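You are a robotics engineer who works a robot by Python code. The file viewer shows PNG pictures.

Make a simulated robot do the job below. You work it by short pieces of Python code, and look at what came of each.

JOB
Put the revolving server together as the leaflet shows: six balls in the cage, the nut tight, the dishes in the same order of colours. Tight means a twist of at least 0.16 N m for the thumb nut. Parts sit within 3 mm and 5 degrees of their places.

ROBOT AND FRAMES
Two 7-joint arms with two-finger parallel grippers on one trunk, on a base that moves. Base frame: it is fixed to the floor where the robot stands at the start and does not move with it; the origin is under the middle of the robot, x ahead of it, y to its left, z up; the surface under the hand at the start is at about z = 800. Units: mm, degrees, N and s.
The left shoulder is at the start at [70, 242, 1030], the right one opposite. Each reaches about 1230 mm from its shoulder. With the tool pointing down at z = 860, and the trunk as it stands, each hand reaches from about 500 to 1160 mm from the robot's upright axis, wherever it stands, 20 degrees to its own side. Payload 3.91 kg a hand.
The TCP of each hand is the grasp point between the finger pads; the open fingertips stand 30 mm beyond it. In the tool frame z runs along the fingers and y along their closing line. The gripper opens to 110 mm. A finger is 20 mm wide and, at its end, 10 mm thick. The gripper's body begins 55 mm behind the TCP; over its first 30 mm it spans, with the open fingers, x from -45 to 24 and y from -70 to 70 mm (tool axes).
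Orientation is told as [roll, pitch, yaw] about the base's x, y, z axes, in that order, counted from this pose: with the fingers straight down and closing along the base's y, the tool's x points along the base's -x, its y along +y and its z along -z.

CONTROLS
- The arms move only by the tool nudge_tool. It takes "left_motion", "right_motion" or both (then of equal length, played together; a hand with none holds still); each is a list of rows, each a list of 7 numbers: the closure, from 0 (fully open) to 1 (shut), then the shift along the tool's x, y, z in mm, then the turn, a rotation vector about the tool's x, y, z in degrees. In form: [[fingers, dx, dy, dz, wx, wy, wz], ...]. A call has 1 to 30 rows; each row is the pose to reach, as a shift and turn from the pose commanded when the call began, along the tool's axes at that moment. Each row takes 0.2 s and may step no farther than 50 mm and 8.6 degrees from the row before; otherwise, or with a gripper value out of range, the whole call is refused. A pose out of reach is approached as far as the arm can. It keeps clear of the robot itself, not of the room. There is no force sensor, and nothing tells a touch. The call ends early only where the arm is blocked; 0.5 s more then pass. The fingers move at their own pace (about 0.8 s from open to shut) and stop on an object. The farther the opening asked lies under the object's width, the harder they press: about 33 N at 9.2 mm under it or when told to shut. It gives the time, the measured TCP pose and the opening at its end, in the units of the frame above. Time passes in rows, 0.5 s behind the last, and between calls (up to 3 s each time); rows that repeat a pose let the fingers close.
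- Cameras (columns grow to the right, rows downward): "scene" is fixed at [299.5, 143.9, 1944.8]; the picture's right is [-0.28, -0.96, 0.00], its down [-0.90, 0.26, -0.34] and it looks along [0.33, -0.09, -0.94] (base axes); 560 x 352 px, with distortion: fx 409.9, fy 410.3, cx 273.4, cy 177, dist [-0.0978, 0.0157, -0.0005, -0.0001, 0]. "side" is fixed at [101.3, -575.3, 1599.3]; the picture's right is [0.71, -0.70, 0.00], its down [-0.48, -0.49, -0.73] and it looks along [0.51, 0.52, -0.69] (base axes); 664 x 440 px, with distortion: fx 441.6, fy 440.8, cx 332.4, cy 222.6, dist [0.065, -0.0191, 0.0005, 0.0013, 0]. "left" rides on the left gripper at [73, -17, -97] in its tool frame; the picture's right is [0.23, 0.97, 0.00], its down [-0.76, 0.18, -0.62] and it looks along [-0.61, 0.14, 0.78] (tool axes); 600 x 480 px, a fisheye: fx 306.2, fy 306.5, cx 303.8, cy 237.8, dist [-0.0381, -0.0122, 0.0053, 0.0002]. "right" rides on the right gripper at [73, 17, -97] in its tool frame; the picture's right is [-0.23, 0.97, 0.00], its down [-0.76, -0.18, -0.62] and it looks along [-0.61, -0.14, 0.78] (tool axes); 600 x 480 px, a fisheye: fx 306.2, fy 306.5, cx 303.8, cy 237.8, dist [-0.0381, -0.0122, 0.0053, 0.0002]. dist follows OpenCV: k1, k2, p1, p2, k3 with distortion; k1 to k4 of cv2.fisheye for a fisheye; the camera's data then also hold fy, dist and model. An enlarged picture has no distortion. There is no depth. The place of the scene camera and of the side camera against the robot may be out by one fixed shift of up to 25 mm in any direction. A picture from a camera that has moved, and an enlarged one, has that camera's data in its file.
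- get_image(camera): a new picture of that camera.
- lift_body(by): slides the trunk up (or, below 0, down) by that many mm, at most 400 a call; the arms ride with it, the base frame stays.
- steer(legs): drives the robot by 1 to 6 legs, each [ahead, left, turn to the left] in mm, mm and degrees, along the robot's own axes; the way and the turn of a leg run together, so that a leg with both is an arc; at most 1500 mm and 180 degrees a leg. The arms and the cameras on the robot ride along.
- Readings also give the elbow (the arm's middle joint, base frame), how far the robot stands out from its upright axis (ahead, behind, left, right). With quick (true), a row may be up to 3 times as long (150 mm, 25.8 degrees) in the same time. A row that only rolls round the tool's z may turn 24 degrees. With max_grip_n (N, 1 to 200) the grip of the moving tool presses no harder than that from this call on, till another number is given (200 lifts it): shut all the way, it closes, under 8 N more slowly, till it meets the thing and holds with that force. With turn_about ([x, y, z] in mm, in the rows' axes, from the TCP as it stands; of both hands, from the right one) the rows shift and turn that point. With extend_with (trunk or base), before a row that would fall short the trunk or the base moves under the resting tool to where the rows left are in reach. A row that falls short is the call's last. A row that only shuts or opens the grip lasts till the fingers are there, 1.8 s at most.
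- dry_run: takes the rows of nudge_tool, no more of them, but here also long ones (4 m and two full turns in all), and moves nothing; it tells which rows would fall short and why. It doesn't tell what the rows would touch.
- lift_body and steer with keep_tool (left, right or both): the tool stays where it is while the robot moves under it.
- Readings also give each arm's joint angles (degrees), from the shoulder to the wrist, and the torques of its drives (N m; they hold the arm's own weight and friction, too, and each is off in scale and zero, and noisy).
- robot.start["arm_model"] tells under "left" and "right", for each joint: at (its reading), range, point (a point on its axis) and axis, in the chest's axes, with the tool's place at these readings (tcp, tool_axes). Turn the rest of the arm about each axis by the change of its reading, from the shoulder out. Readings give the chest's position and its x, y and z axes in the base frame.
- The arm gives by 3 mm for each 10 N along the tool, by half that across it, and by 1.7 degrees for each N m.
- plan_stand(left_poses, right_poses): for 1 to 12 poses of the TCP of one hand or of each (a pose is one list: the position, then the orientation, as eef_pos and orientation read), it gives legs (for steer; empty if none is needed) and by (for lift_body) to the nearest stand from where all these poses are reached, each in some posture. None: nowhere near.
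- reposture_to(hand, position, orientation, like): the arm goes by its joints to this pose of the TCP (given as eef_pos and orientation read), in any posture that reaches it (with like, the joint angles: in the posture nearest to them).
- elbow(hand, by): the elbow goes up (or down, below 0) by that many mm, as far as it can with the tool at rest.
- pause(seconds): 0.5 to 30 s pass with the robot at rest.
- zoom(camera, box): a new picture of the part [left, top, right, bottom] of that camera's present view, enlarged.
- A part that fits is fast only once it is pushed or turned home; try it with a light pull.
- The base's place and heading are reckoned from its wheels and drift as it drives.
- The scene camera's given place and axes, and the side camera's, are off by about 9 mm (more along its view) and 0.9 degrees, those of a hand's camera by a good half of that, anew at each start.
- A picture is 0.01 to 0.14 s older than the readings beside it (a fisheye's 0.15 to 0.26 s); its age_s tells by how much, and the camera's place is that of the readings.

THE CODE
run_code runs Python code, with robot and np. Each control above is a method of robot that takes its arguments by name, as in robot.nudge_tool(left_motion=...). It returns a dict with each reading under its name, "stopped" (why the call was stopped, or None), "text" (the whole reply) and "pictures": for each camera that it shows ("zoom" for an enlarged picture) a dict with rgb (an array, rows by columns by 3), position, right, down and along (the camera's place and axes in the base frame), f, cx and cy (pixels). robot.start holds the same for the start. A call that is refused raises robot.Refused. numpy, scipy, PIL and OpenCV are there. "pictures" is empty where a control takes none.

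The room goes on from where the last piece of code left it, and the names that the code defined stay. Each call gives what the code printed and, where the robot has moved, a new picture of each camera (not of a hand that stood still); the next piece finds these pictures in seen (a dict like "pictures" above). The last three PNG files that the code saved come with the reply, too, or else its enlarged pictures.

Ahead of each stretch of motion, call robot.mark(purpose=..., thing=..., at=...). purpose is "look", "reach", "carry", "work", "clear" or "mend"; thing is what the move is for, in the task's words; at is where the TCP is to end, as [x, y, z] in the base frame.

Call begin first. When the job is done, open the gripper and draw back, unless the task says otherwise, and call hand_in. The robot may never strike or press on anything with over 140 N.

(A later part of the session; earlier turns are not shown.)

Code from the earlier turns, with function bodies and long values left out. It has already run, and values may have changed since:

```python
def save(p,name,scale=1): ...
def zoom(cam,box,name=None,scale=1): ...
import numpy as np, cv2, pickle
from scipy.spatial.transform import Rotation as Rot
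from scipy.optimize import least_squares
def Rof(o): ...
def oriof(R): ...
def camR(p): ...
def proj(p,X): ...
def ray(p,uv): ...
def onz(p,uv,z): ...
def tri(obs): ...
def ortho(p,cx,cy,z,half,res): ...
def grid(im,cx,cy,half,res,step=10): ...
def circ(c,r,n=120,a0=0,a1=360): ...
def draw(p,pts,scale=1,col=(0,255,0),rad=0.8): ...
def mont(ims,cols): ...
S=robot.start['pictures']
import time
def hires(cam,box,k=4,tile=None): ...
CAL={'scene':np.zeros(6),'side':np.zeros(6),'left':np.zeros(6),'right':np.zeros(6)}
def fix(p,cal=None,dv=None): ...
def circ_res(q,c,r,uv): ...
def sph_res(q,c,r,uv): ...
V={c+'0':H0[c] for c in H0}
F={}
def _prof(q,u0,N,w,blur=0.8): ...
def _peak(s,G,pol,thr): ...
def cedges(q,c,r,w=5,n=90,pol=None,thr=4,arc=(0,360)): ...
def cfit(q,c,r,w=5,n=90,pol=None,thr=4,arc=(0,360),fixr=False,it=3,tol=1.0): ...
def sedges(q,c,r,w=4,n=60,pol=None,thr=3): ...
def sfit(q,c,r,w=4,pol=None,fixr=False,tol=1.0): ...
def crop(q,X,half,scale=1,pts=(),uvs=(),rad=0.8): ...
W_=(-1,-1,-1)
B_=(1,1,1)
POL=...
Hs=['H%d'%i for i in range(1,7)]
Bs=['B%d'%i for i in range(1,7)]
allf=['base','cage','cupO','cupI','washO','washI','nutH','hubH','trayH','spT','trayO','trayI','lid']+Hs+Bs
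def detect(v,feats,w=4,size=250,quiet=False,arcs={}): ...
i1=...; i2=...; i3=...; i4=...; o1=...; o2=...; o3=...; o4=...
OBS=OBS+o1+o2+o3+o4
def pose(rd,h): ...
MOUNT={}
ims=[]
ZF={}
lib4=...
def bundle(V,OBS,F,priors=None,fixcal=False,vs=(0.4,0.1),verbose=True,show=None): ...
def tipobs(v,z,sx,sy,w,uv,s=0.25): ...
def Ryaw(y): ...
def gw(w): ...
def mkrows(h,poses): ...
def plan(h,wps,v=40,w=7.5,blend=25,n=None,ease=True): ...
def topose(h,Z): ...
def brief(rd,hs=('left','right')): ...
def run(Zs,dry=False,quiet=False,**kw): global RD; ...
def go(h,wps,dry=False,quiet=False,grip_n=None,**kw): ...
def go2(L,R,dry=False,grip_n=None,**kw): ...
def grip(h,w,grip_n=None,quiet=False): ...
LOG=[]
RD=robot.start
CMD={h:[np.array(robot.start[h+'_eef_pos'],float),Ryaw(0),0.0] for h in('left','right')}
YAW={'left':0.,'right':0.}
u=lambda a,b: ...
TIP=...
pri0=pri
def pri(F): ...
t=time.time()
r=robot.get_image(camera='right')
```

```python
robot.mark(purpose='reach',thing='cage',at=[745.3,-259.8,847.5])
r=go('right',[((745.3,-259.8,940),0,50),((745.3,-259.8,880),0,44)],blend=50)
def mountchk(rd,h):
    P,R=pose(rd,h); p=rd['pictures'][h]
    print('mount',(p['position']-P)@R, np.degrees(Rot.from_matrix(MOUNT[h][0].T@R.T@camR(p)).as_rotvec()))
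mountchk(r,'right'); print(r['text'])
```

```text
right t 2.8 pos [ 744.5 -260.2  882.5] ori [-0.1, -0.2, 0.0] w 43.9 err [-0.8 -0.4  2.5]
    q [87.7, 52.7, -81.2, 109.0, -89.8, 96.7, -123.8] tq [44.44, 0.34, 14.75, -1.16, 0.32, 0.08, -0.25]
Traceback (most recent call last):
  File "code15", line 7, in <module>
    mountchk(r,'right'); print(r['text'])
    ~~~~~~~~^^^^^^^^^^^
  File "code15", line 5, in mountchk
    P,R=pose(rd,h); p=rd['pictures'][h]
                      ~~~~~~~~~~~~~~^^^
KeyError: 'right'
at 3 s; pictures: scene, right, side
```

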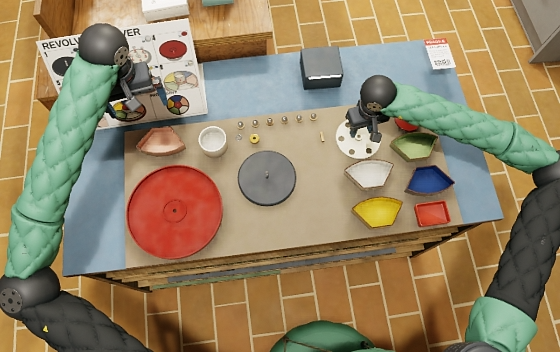

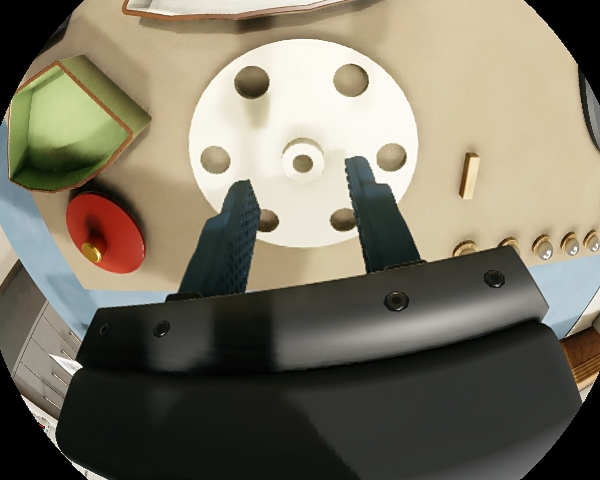

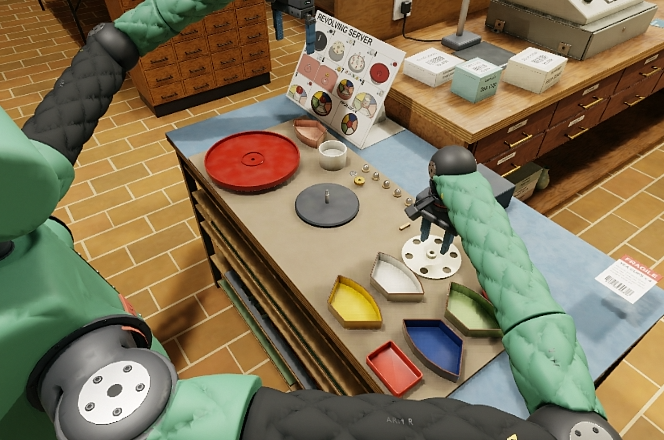

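```python
print(RD['text'])
def mountchk(p,rd,h):
    P,R=pose(rd,h)
    print('mount',(p['position']-P)@R, np.degrees(Rot.from_matrix(MOUNT[h][0].T@R.T@camR(p)).as_rotvec()))
mountchk(seen['right'],RD,'right')
g=robot.get_image(camera='right'); print({k:v for k,v in g.items() if k!='pictures'}); mountchk(g['pictures']['right'],RD,'right')
V['r1']=hires('right',[180,30,430,260],tile=(130,120))
o,ims=detect('r1',['cage','hubH']+Hs,w=10)
save(mont(ims,4),'a.png'); save(V['r1']['rgb'][30*4:260*4,180*4:430*4],'b.png')
```

```text
time_s: 2.8
left_eef_pos: [835.0, 300.6, 1146.3]
left_orientation: [0.1, 0.0, 0.0]
left_grip_width: 110.0
left_joint angles: [102.0, 43.6, -73.2, 85.1, 96.9, -115.3, 44.3]
left_joint torques: [45.57, -2.36, 18.5, -4.03, 0.14, -0.13, -0.14]
left_elbow: [475.1, 588.2, 1123.0]
right_eef_pos: [744.5, -260.2, 882.5]
right_orientation: [-0.1, -0.2, 0.0]
right_grip_width: 43.9
right_joint angles: [87.7, 52.7, -81.2, 109.0, -89.8, 96.7, -123.8]
right_joint torques: [44.44, 0.34, 14.75, -1.16, 0.32, 0.08, -0.25]
right_elbow: [426.8, -649.5, 1017.3]
right joints allow a turn about the tool's z of: [290.0, -40.0]
trunk travel left (down, up): [-475.0, 465.0]
robot x, y, heading: [1.3, -1.2, -0.1]
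stands out: [901.0, 270.0, 683.0, 738.0]
chest position: [9.7, -0.9, 1027.2]
chest axes: [[0.9999, 0.0, -0.0101], [0.0, 1.0, 0.0002], [0.0101, -0.0002, 0.9999]]
mount [ 72.96  16.83 -96.88] [ 0.11  0.02 -0.14]
{'stopped': None, 'text': 'taken', 'taken': ''}
mount [ 72.96  16.83 -96.88] [ 0.11  0.02 -0.14]
r1 cage d [-1.34  0.33] r 68.57 n 77 rms 0.30
r1 hubH d [-1.42  0.3 ] r 5.69 n 90 rms 0.23
r1 H1 d [-0.97  0.63] r 9.62 n 78 rms 0.22
r1 H2 d [-0.95  0.01] r 9.64 n 60 rms 0.18
r1 H3 d [-1.4  -0.18] r 9.60 n 90 rms 0.16
r1 H4 d [-1.75  0.09] r 9.60 n 90 rms 0.22
r1 H5 d [-1.83  0.56] r 9.60 n 90 rms 0.21
r1 H6 d [-1.45  0.85] r 9.59 n 90 rms 0.17
at 3 s; pictures: a.png, b.png
```

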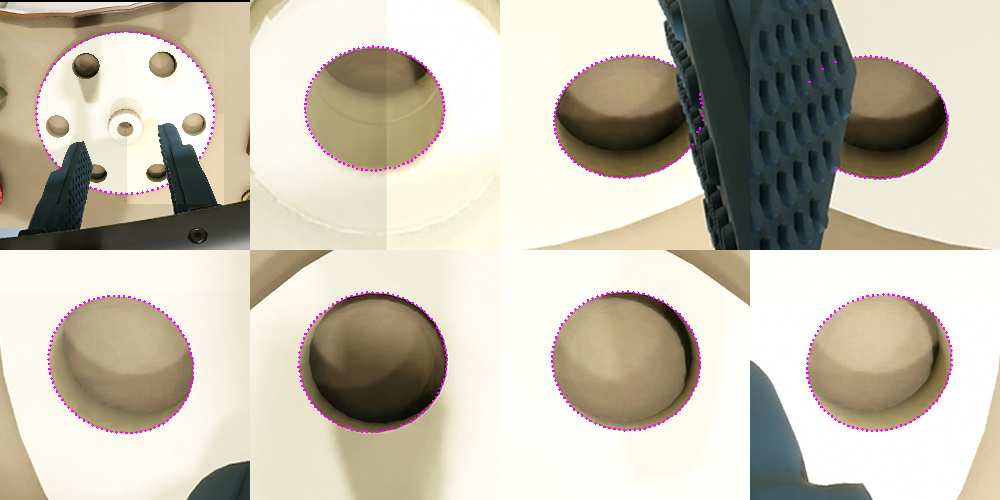

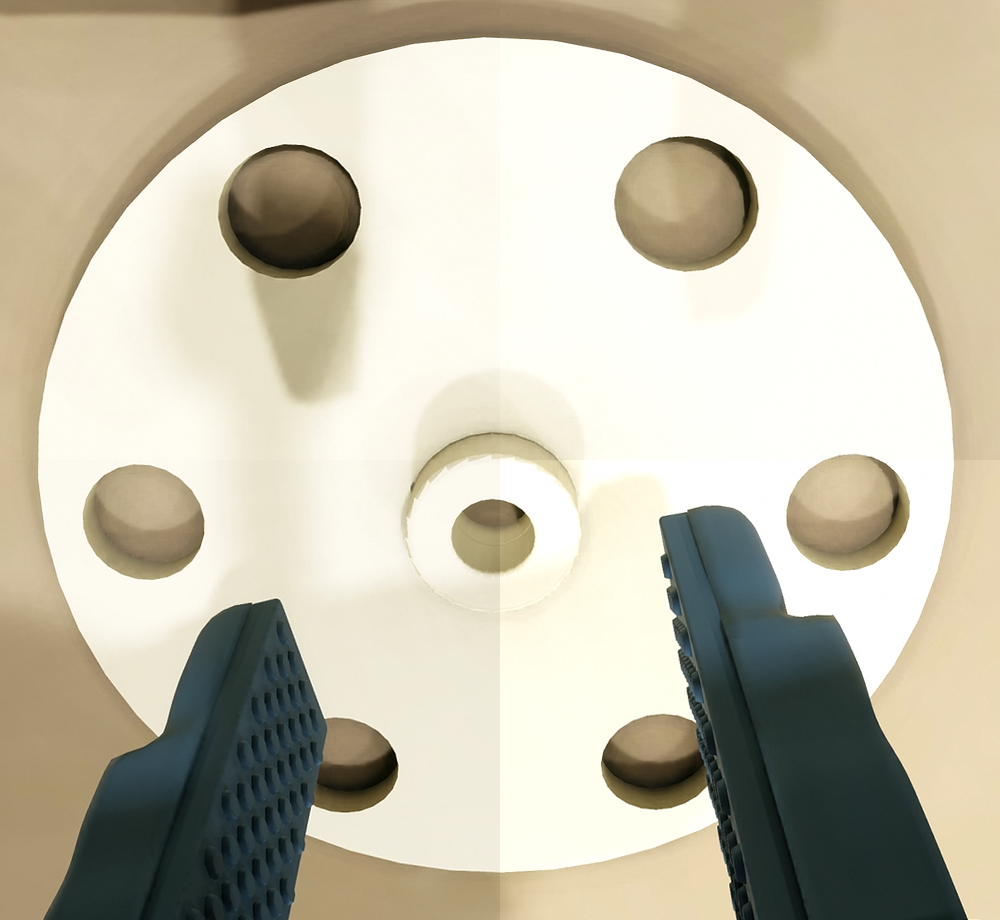

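```python
g=robot.get_image(camera='left')['pictures']['left']; print(g['position'],S['left']['position']); mountchk(g,RD,'left')
np.set_printoptions(precision=4); print(MOUNT); print(camR(seen['right']).T); np.set_printoptions(precision=2)
OBS+=o
def tipobs2(v,sx,sy,w,uv,s=0.25): return tipobs(v,V[v],sx,sy,w,uv,s)
TIP+=[tipobs2('r1',1,-1,44,(279+720,598+120)),tipobs2('r1',-1,-1,44,(327+720,727+120)),tipobs2('r1',1,1,44,(660+720,516+120))]
bundle(V,OBS+TIP,F,pri,vs=(0.7,0.15),show=['tip','cage','base','spT','hubH','washO','B1','B6','trayH','trayO'])
```

```text
[ 761.5  285.3 1243.1] [ 760.6  285.4 1243.8]
mount [ 73.5  -15.13 -96.83] [ 0.02  0.11 -0.  ]
{'left': (array([[ 0.2268, -0.7629, -0.6054],
       [ 0.9739,  0.1778,  0.1408],
       [ 0.0003, -0.6216,  0.7833]]), array([ 73.4   , -15.33  , -97.4269])), 'right': (array([[-0.2286, -0.7612, -0.6068],
       [ 0.9735, -0.1785, -0.1428],
       [ 0.0004, -0.6234,  0.7818]]), array([ 72.2697,  16.7   , -97.174 ]))}
[[ 0.2266  0.9739 -0.0026]
 [ 0.7608 -0.1754  0.6248]
 [ 0.6082 -0.1435 -0.7807]]
cost 39.291226373247326 prior 8.486771626582255
scene [12.48 -0.04  9.32  0.22 -0.17 -0.22] +- [2.44 2.93 1.72 0.14 0.11 0.08]
side [ 4.42 14.6  -4.59 -0.77  0.16 -0.06] +- [2.07 1.93 1.76 0.09 0.1  0.08]
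left [ 1.92 -2.15 -4.52  0.32  0.17  0.36] +- [0.49 0.58 0.8  0.19 0.16 0.1 ]
right [ 2.48  3.33  0.8   0.03 -0.27 -0.16] +- [0.35 0.44 0.85 0.13 0.12 0.09]
left0 [-0.48  0.04  0.26  0.07  0.1  -0.03]
r1 [ 0.9  -0.08 -0.62 -0.01 -0.01 -0.11]
right0 [-0.41  0.07  0.37  0.03  0.01 -0.01]
B1 [880.88  72.21 822.21   8.99] +- [0.96 0.69 1.16 0.05]
B6 [ 847.74 -150.32  822.21    8.99] +- [0.84 0.6  1.16 0.05]
base [695.21  40.36 824.27  80.81] +- [0.78 0.63 1.15 0.18]
cage [ 743.42 -259.34  818.39   67.81] +- [0.7  0.55 1.11 0.14]
hubH [ 743.41 -259.35  828.25    5.61] +- [0.7  0.55 1.1  0.03]
spT [695.21  40.36 865.82   2.9 ] +- [0.78 0.63 1.11 0.13]
tip [ 9.77  0.89 30.04] +- [0.1  0.25 0.39]
trayH [664.86 316.38 834.39   5.52] +- [1.01 0.91 1.2  0.13]
trayO [664.86 316.38 844.29 134.84] +- [1.01 0.91 1.19 0.26]
washO [845.11  87.72 813.64   9.66] +- [1.07 0.75 1.35 0.35]
at 3 s; pictures: none, as the robot has not moved
```

```python
def pri(F):
    Hh=np.array([F[h][:2] for h in Hs]); rr=np.linalg.norm(Hh-F['cage'][:2],axis=1)
    return np.r_[pri0(F),(F['tip']-[10,0.5,30])/[1,0.7,0.4],(rr-52)/0.08,(np.linalg.norm(F['B1'][:2]-F['B6'][:2])-225)/0.2,(F['trayO'][3]-135)/0.15]
bundle(V,OBS+TIP,F,pri,vs=(0.7,0.15),show=['tip','cage','base','spT','hubH','washO','B1','B6','trayH','trayO'])
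def toolpose(p):
    h=p['cam']; q=fix(p,{h:np.zeros(6)}); R=camR(q)@MOUNT[h][0].T
    return q['position']-R@MOUNT[h][1],R
P,R=toolpose(V['r1']); print(P,oriof(R))
```

```text
cost 39.82792982292931 prior 9.190387002422995
scene [12.44  0.78  8.67  0.25 -0.18 -0.21] +- [2.4  2.76 1.28 0.13 0.11 0.08]
side [ 3.87 14.65 -5.55 -0.77  0.18 -0.05] +- [1.97 1.92 1.27 0.09 0.1  0.08]
left [ 1.93 -2.21 -4.5   0.3   0.17  0.37] +- [0.48 0.57 0.8  0.19 0.16 0.1 ]
right [ 2.47  3.3   0.86  0.02 -0.27 -0.15] +- [0.35 0.44 0.84 0.13 0.12 0.09]
left0 [-0.47  0.23  0.35  0.09  0.09 -0.02]
r1 [ 0.94 -0.13 -0.81 -0.01 -0.01 -0.12]
right0 [-0.46 -0.07  0.48  0.01  0.01 -0.02]
B1 [881.24  72.34 821.73   8.99] +- [0.85 0.6  0.98 0.05]
B6 [ 848.09 -150.24  821.73    8.99] +- [0.75 0.58 0.98 0.05]
base [695.32  40.58 823.86  80.9 ] +- [0.77 0.56 1.02 0.14]
cage [ 743.6  -259.44  817.88   67.92] +- [0.67 0.52 0.91 0.06]
hubH [ 743.59 -259.45  827.76    5.62] +- [0.67 0.52 0.92 0.03]
spT [695.31  40.58 865.44   2.9 ] +- [0.77 0.56 1.   0.13]
tip [ 9.77  0.88 30.04] +- [0.1  0.25 0.39]
trayH [664.96 316.84 833.99   5.52] +- [1.   0.64 1.07 0.13]
trayO [664.96 316.84 843.91 134.98] +- [1.   0.64 1.05 0.12]
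washO [845.44  87.96 813.18   9.67] +- [1.   0.68 1.21 0.35]
[ 744.55 -260.29  881.28] [-0.16 -0.08 -0.  ]
at 3 s; pictures: none, as the robot has not moved
```

```python
def rebase(h,P,R=None):
    CMD[h][0]=np.array(P,float)
    if R is not None: CMD[h][1]=R; 
def cam(h):
    p=robot.get_image(camera=h)['pictures'][h]; p['cam']=h; return p
rebase('right',P)
go('right',[((743.6,-259.45,850.5),0,34)],v=14)
grip('right',0,grip_n=25)
V['r2']=hires('right',[170,50,440,290],tile=(135,120))
o,ims=detect('r2',['cage','hubH','H3','H4','H5','H6'],w=10)
save(mont(ims,3),'a.png'); save(V['r2']['rgb'][50*4:290*4,170*4:440*4],'b.png')
P,R=toolpose(V['r2']); print(P,oriof(R))
```

```text
right t 4.1 pos [ 745.2 -259.8  850.7] ori [-0.1, 0.0, 0.1] w 34.1 err [ 1.6  -0.35  0.2 ]
    q [85.6, 52.7, -82.0, 109.1, -91.6, 95.0, -123.9] tq [44.54, 1.49, 15.16, -0.62, 0.23, 0.01, -0.2]
right t 5.1 pos [ 745.2 -259.6  851.1] ori [-0.1, 0.1, 0.1] w 22.8 err [ 1.6  -0.15  0.6 ]
    q [85.6, 52.7, -82.0, 109.0, -91.4, 95.0, -123.9] tq [43.2, 0.91, 14.24, -0.62, 0.33, -0.05, -0.28]
r2 cage d [0.16 1.16] r 67.43 n 64 rms 0.50
r2 hubH d [0.06 1.14] r 5.62 n 90 rms 0.19
r2 H3 d [0.17 1.59] r 9.45 n 90 rms 0.18
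r2 H4 d [0.39 1.21] r 9.43 n 87 rms 0.23
r2 H5 d [0.27 0.77] r 9.44 n 90 rms 0.23
r2 H6 d [-0.05  0.79] r 9.47 n 90 rms 0.21
[ 744.06 -258.39  850.58] [-0.08  0.14  0.12]
at 5 s; pictures: scene, right, side, a.png, b.png
```

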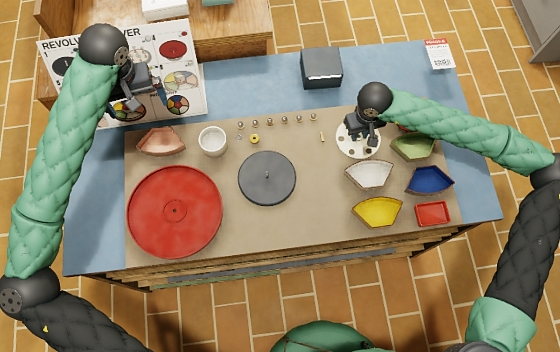

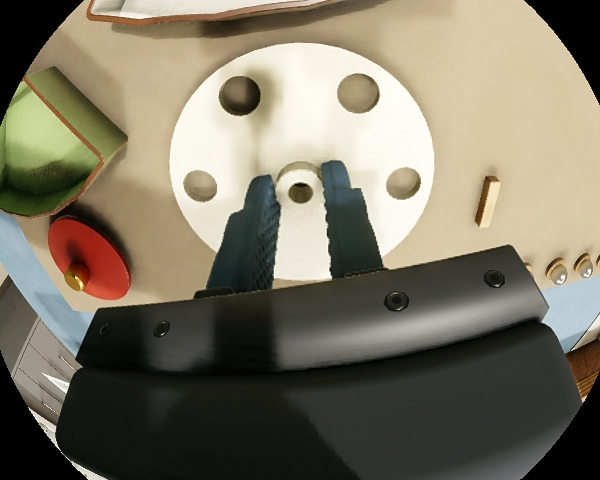

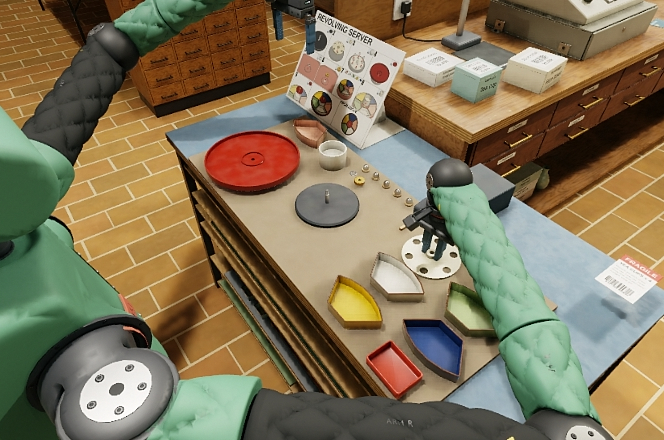

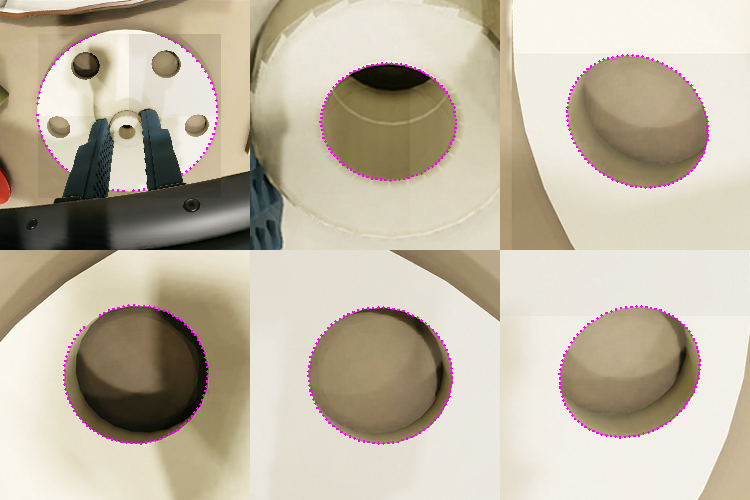

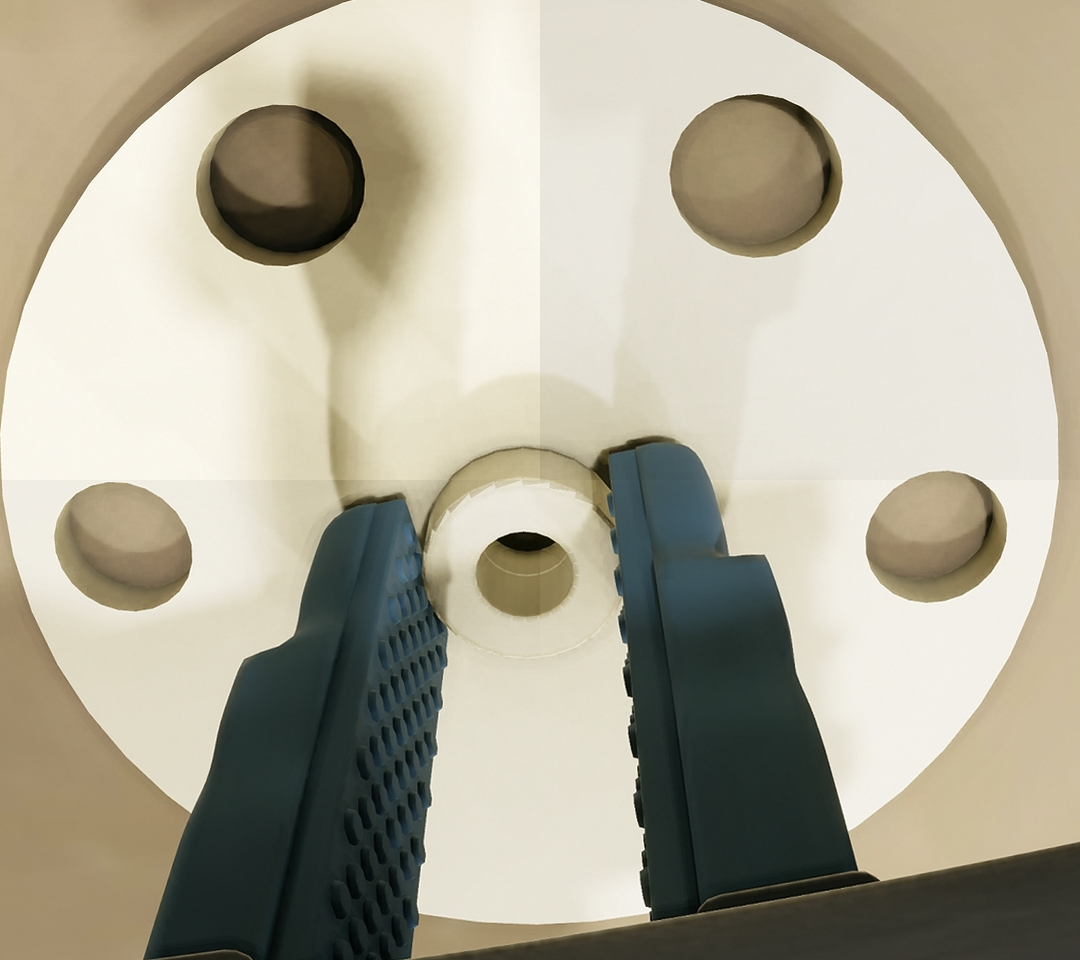

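```python
def locate(v,obs,vs=(1.0,0.2),verbose=True):
    """pose of a hand view against the known features"""
    p=V[v]
    def res(x):
        q=fix(p,None,x); out=[x/np.array([vs[0]]*3+[vs[1]]*3)]
        for _,f,kind,d,s in obs:
            g=F[f]
            out.append((proj(q,g[:3])-d)/s if kind=='p' else (circ_res if kind=='c' else sph_res)(q,g[:3],g[3],d)/s*np.sqrt(3/len(d)))
        return np.concatenate(out)
    r=least_squares(res,np.zeros(6),loss='soft_l1'); p['dv']=r.x; P,R=toolpose(p)
    if verbose: print(v,'dv',r.x,'cost %.1f'%r.cost,'tool',P,oriof(R))
    return P,R
P,R=locate('r2',o)
print('hub in tool',(F['hubH'][:3]-P)@R)
HUBT=(F['hubH'][:3]-P)@R
o_r2=o
rebase('right',P)
robot.mark(purpose='carry',thing='cage',at=[695.3,40.6,862.5])
go('right',[((743.6,-259.4,925),0,None),((695.9,40.6,925),0,None),((695.9,40.6,912),0,None)],blend=[40,10],v=35)
```

```text
r2 dv [-0.12 -0.65  1.18 -0.09  0.18 -0.1 ] cost 9.3 tool [ 743.6  -259.33  851.55] [-0.17  0.32  0.02]
hub in tool [-0.12 -0.05 23.79]
right t 8.9 pos [694.8  42.1 910.6] ori [-0.2, 0.1, 0.1] w 22.8 err [-1.1  1.5 -1.4]
    q [91.1, 25.6, -81.9, 106.6, -87.0, 97.9, -98.7] tq [51.04, -1.08, 15.77, -2.0, 0.34, 0.03, -0.31]
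at 9 s; pictures: scene, right, side
```

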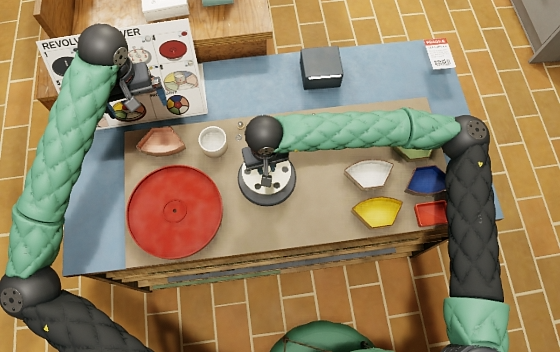

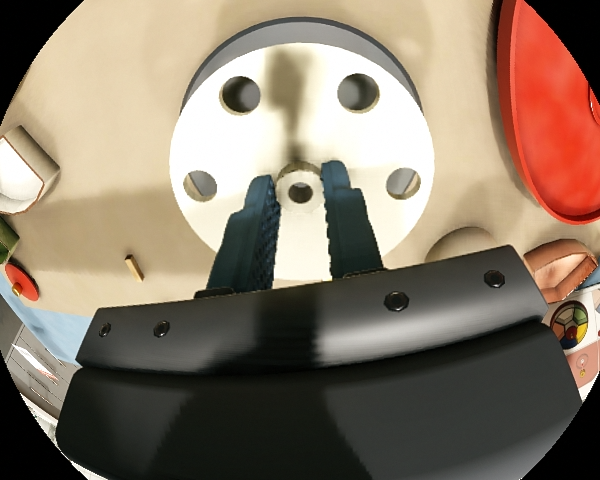

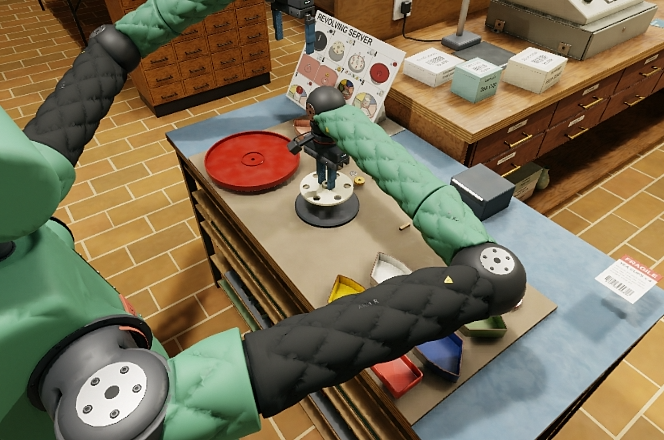

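```python
lib5=r'''
def inframe(q,P,R):
    z=dict(q); z['position']=(q['position']-P)@R; z['right'],z['down'],z['along']=(R.T@camR(q)).T; return z
def rigidfit(views,circles,P,R,w=6,tilt=1.0,yaw=3.0,pos=5.0,size=300,half=None,it=3,sig=0.4,verbose=True,n=72):
    """views: corrected cameras; circles: dict name->(centre,r,pol) or a list of such dicts, one a view. gives P,R, pictures"""
    P=np.array(P,float); P0=P.copy(); Rs=R.copy(); x=np.zeros(6)
    CS=circles if isinstance(circles,list) else [circles]*len(views)
    T=lambda x:(P0+x[:3],Rot.from_rotvec(np.radians(x[3:])).as_matrix()@Rs)
    for i in range(it):
        E=[]
        for q,cs in zip(views,CS):
            if 'fl' not in q: q['fl']=cv2.GaussianBlur(q['rgb'].astype(np.float32),(0,0),0.8)
            z=inframe(q,*T(x)); e=[]
            for k,c in cs.items():
                uv=cedges(z,c[0],c[1],w if i==0 else max(2,w/(2*i)),n,c[2],5,c[3] if len(c)>3 else (0,360))
                if len(uv)>5: e.append((np.array(c[0],float),c[1],uv))
            E.append(e)
        def res(x,parts=False):
            out=[[circ_res(inframe(q,*T(x)),c,r,uv)/sig for c,r,uv in e] for q,e in zip(views,E)]
            if parts: return out
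            return np.concatenate([a for b in out for a in b]+[5*x/np.r_[np.ones(3)*pos,tilt,tilt,yaw]])
        s=least_squares(res,x,loss='cauchy',f_scale=3.0 if i==0 else 1.2); x=s.x
    P,R=T(x); rr=res(x,True); ims=[]
    for q,e,r_ in zip(views,E,rr):
        uvs=[uv[np.abs(a)<2.5] for (c,r,uv),a in zip(e,r_)]
        if verbose and e: a=np.concatenate(r_); k=np.abs(a)<2.5; print('  inliers',k.sum(),'/',len(a),'rms %.2f'%(sig*np.sqrt(np.mean(a[k]**2))))
        ims.append(crop(q,P,half or 80,size,uvs=uvs))
    if verbose: print('P',P,'rot',Rot.from_matrix(R).as_euler('xyz',degrees=True))
    return P,R,ims
def near(camname,X,half,k=None):
    """enlarged picture round a point (half in mm)"""
    b=robot.get_image(camera=camname)['pictures'][camname] if camname in('left','right') else S[camname]
    b=dict(b); b['cam']=camname; q=fix(b); X=np.asarray(X,float); u=proj(q,X); px=half/np.linalg.norm(X-q['position'])*q['f']
    H,W=b['rgb'].shape[:2]; asp=W/H if camname in('scene','side') else 1
    box=[max(0,u[0]-px*asp),max(0,u[1]-px),min(W,u[0]+px*asp),min(H,u[1]+px)]
    z=zoom(camname,np.round(box)); z['cam']=camname; return z
'''
open('lib5.py','w').write(lib5); exec(lib5)
CAGE={'rim':((0,0,0),68,W_)}
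for i in range(1,7):
    a=np.radians(17.75-60*(i-1)); CAGE['H%d'%i]=((52*np.cos(a),52*np.sin(a),0),9.48,B_)
print([np.degrees(np.arctan2(*(F[h][:2]-F['cage'][:2])[::-1])).round(2) for h in Hs])
X=np.array([695.3,41,877.5])
z1=near('scene',X,90); z2=near('side',X,80)
Pc,Rc,ims=rigidfit([fix(z1),fix(z2)],CAGE,X,np.eye(3),w=8,size=600)
print('spindle',F['spT'])
V['r3']=hires('right',[165,0,600,290],tile=(150,145))
o,i2=detect('r3',['base','trayO','trayI'],w=8,size=600,arcs={'base':(100,260)})
P,R=locate('r3',o)
print('hub by hand cam',P+R@HUBT)
save(mont(ims+i2,3),'a.png')
```

```text
[np.float64(17.81), np.float64(-42.26), np.float64(-102.21), np.float64(-162.2), np.float64(137.82), np.float64(77.81)]
  inliers 307 / 332 rms 0.24
  inliers 426 / 429 rms 0.14
P [695.    41.31 877.91] rot [-0.06  0.03 -0.04]
spindle [695.31  40.58 865.44   2.9 ]
r3 base d [-0.22 -0.01] r 80.70 n 75 rms 0.20
r3 trayO d [-0.5   0.73] r 135.47 n 21 rms 0.28
r3 trayI d [-0.98  0.63] r 131.85 n 31 rms 0.37
r3 dv [ 0.63  0.53  0.49 -0.1   0.17 -0.08] cost 11.9 tool [695.2   42.08 911.55] [-0.2   0.34 -0.02]
hub by hand cam [695.18  41.96 887.75]
at 9 s; pictures: a.png
```

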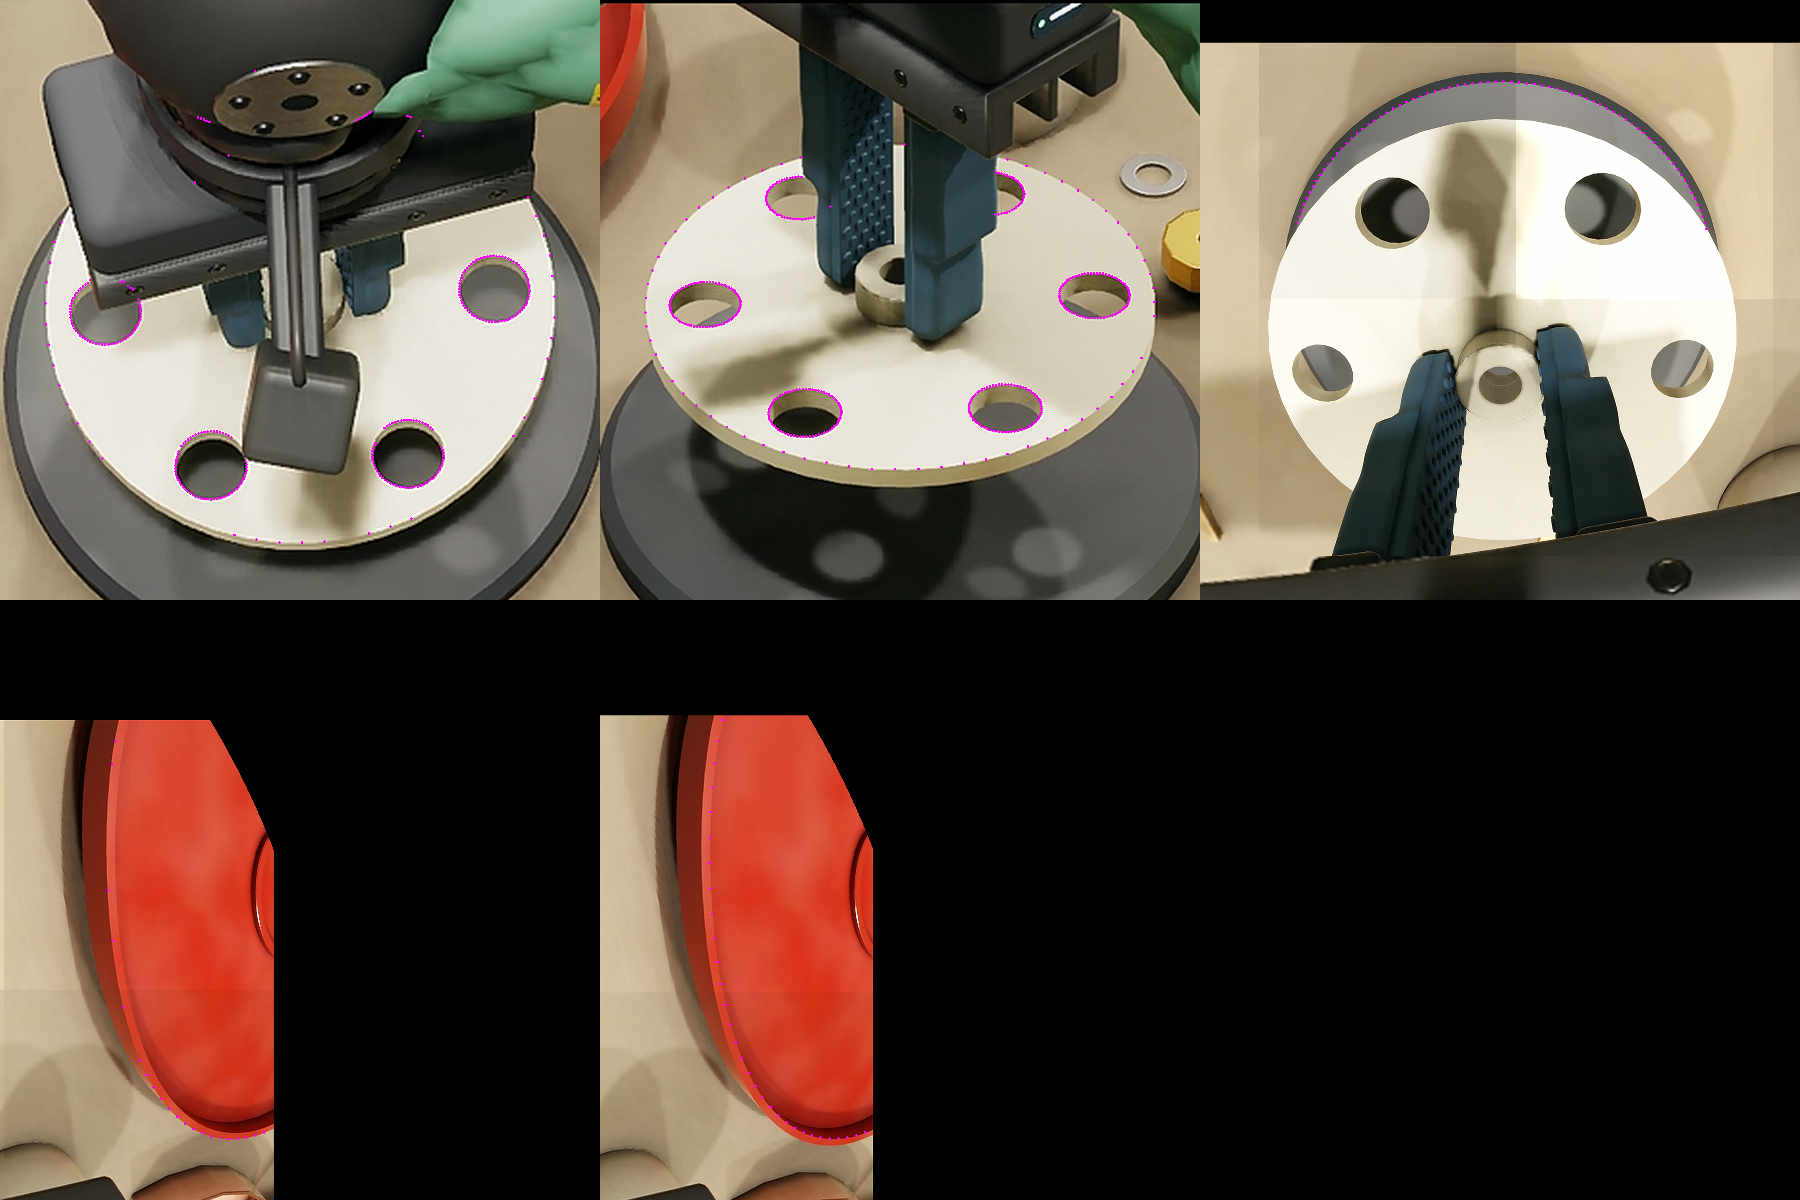

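```python
def shift(h,d,yaw=None,w=None,**kw): return go(h,[(CMD[h][0]+np.array(d,float),yaw,w)],**kw)
p0=CMD['right'][0].copy()
go('right',[(p0+[0.25,-0.85,-3],None,None),(p0+[0.25,-0.85,-16],None,None)],v=6,blend=2)
X=np.array([695.3,40.6,862])
z1=near('scene',X,90); z2=near('side',X,80)
Pc,Rc,ims=rigidfit([fix(z1),fix(z2)],CAGE,X,np.eye(3),w=8,size=600)
z3=near('right',X+[0,0,8],25)
save(mont(ims+[z3['rgb']],3),'a.png')
```

```text
right t 10.2 pos [696.4  38.7 894.7] ori [-0.2, 0.1, 0.1] w 22.8 err [ 0.25 -1.05 -1.3 ]
    q [90.1, 25.9, -82.6, 107.0, -88.1, 97.1, -98.8] tq [51.56, -1.06, 15.13, -2.35, 0.38, 0.04, -0.26]
  inliers 301 / 320 rms 0.25
  inliers 426 / 431 rms 0.12
P [695.15  39.61 862.03] rot [-0.06  0.   -0.04]
at 10 s; pictures: scene, right, side, a.png
```

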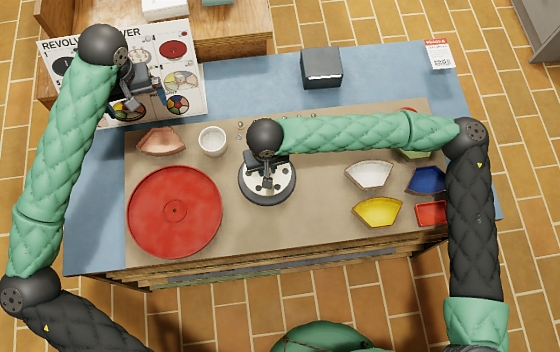

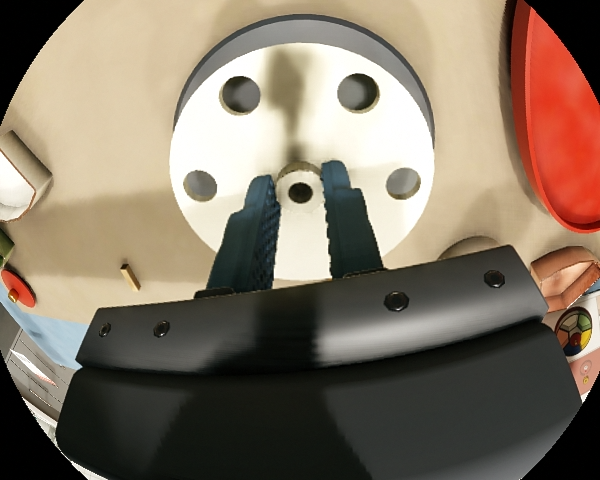

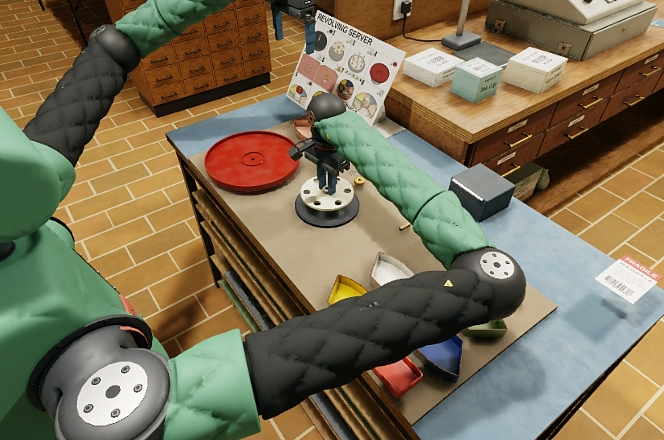

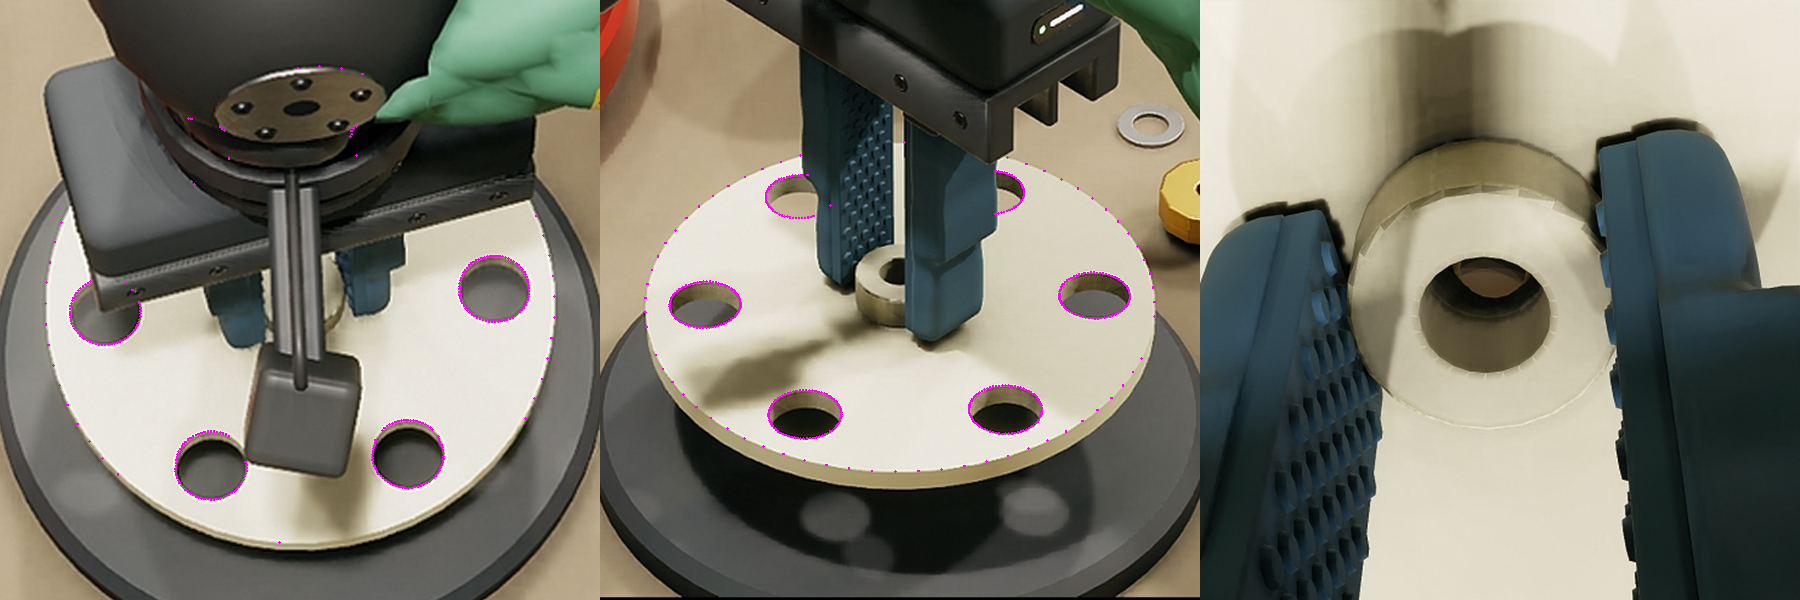

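```python
p0=CMD['right'][0].copy()
go('right',[(p0+[0.1,0.8,-2],None,None),(p0+[0.1,0.8,-11],None,None)],v=5,blend=1)
X=np.array([695.3,40.6,851])
z1=near('scene',X,90); z2=near('side',X,80)
Pc,Rc,ims=rigidfit([fix(z1),fix(z2)],CAGE,X,np.eye(3),w=8,size=600)
z3=near('right',X+[0,0,8],25)
save(mont(ims+[z3['rgb']],3),'a.png')
```

```text
right t 11.7 pos [695.8  40.5 883.8] ori [-0.2, 0.3, 0.0] w 22.8 err [-0.45 -0.05 -1.2 ]
    q [89.5, 25.8, -83.0, 107.0, -88.8, 96.6, -98.8] tq [51.25, -0.93, 15.4, -1.66, 0.21, 0.02, -0.23]
  inliers 311 / 345 rms 0.33
  inliers 426 / 429 rms 0.18
P [695.58  40.46 850.94] rot [-0.08  0.04 -0.07]
at 12 s; pictures: scene, right, side, a.png
```

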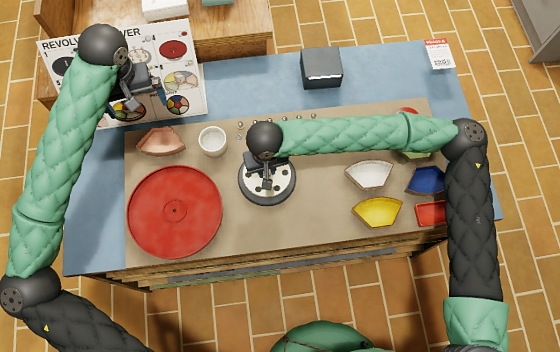

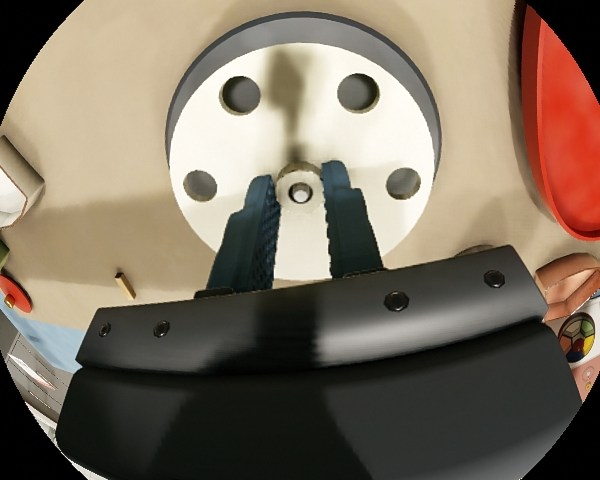

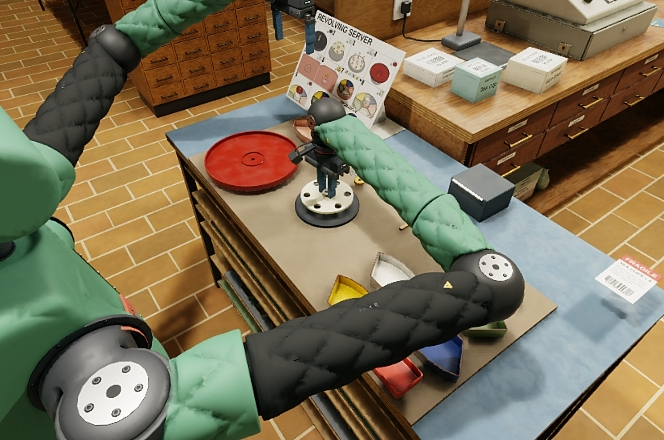

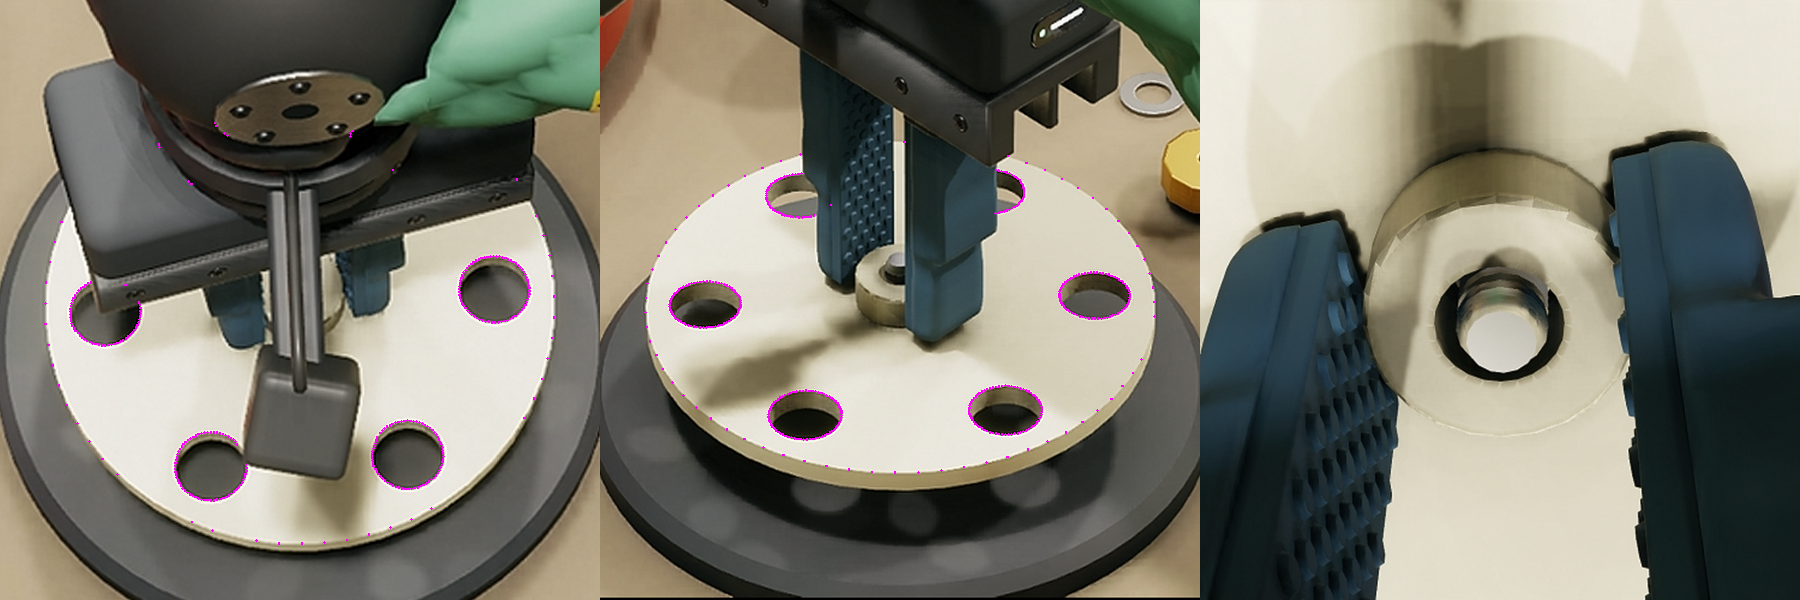

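```python
shift('right',[-0.2,0,-21.3],v=9)
X=np.array([695.3,40.6,830])
z1=near('scene',X,90); z2=near('side',X,80)
Pc,Rc,ims=rigidfit([fix(z1),fix(z2)],CAGE,X,np.eye(3),w=8,size=600)
save(mont(ims,2),'a.png')
```

```text
right t 13.7 pos [696.6  40.7 863.3] ori [-0.2, 0.2, 0.0] w 22.8 err [ 0.55  0.15 -0.4 ]
    q [88.2, 25.9, -83.9, 107.2, -90.4, 95.6, -98.8] tq [50.57, -1.25, 14.22, -1.95, 0.28, 0.15, -0.33]
  inliers 327 / 343 rms 0.19
  inliers 427 / 429 rms 0.14
P [695.01  41.19 829.6 ] rot [ 0.04 -0.05 -0.24]
at 14 s; pictures: scene, right, side, a.png
```

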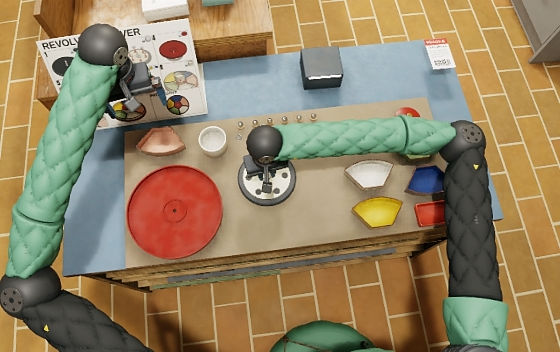

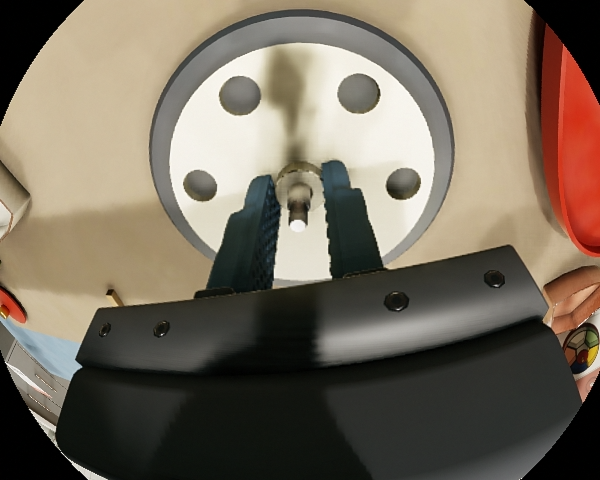

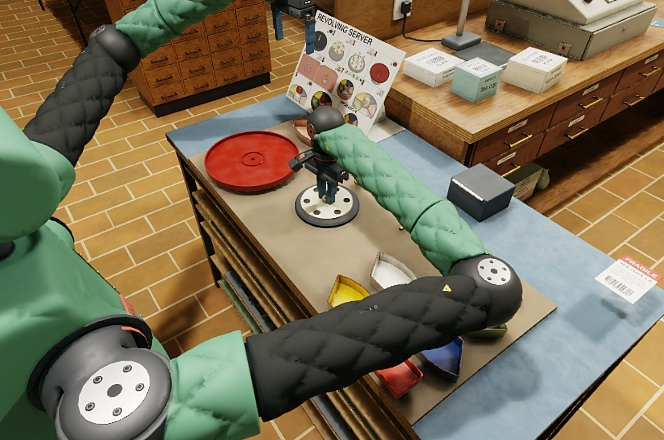

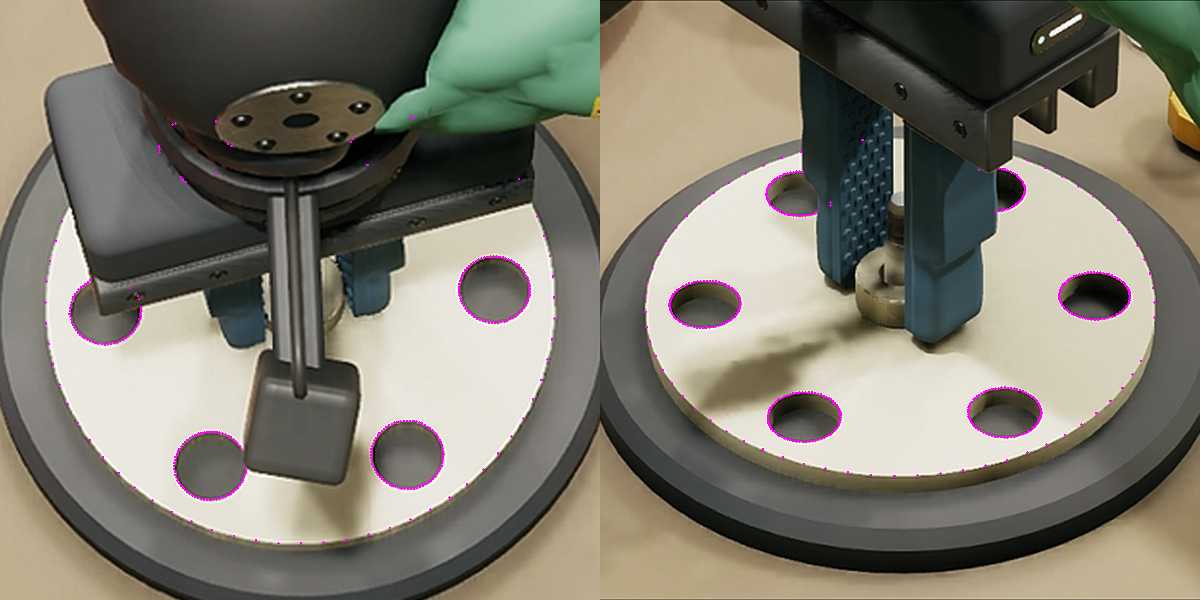

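```python
V['r4']=hires('right',[140,0,465,260],tile=(165,130))
CG=Pc.copy(); CGyaw=17.75-0.24
o,i2=detect('r4',['base','spT'],w=10,size=600,arcs={'base':(70,290)})
OBS+=o
rebase('right',CMD['right'][0]+[-0.9,0.3,-0.35])
robot.mark(purpose='clear',thing='cage',at=[695.2,40.8,905])
grip('right',34,quiet=True)
b=F['B4']
robot.mark(purpose='reach',thing='ball',at=[b[0],b[1],848.3])
p0=CMD['right'][0].copy()
go('right',[(p0+[0,0,58],0,34),((b[0],b[1],915),0,32),((b[0],b[1],868),0,32)],blend=[20,35],v=38)
```

```text
r4 base d [ 0.53 -0.18] r 81.42 n 90 rms 0.26
r4 spT d [ 0.43 -0.25] r 2.99 n 90 rms 0.19
right t 17.3 pos [862.6 -59.9 869.1] ori [0.0, 0.0, 0.1] w 31.5 err [1.27 1.31 1.1 ]
    q [89.2, 28.5, -84.3, 87.4, -91.5, 94.9, -121.2] tq [56.45, -1.5, 15.43, -1.04, 0.43, 0.13, -0.21]
at 17 s; pictures: scene, right, side, 111_zoom.png, 112_zoom.png, 113_zoom.png
```

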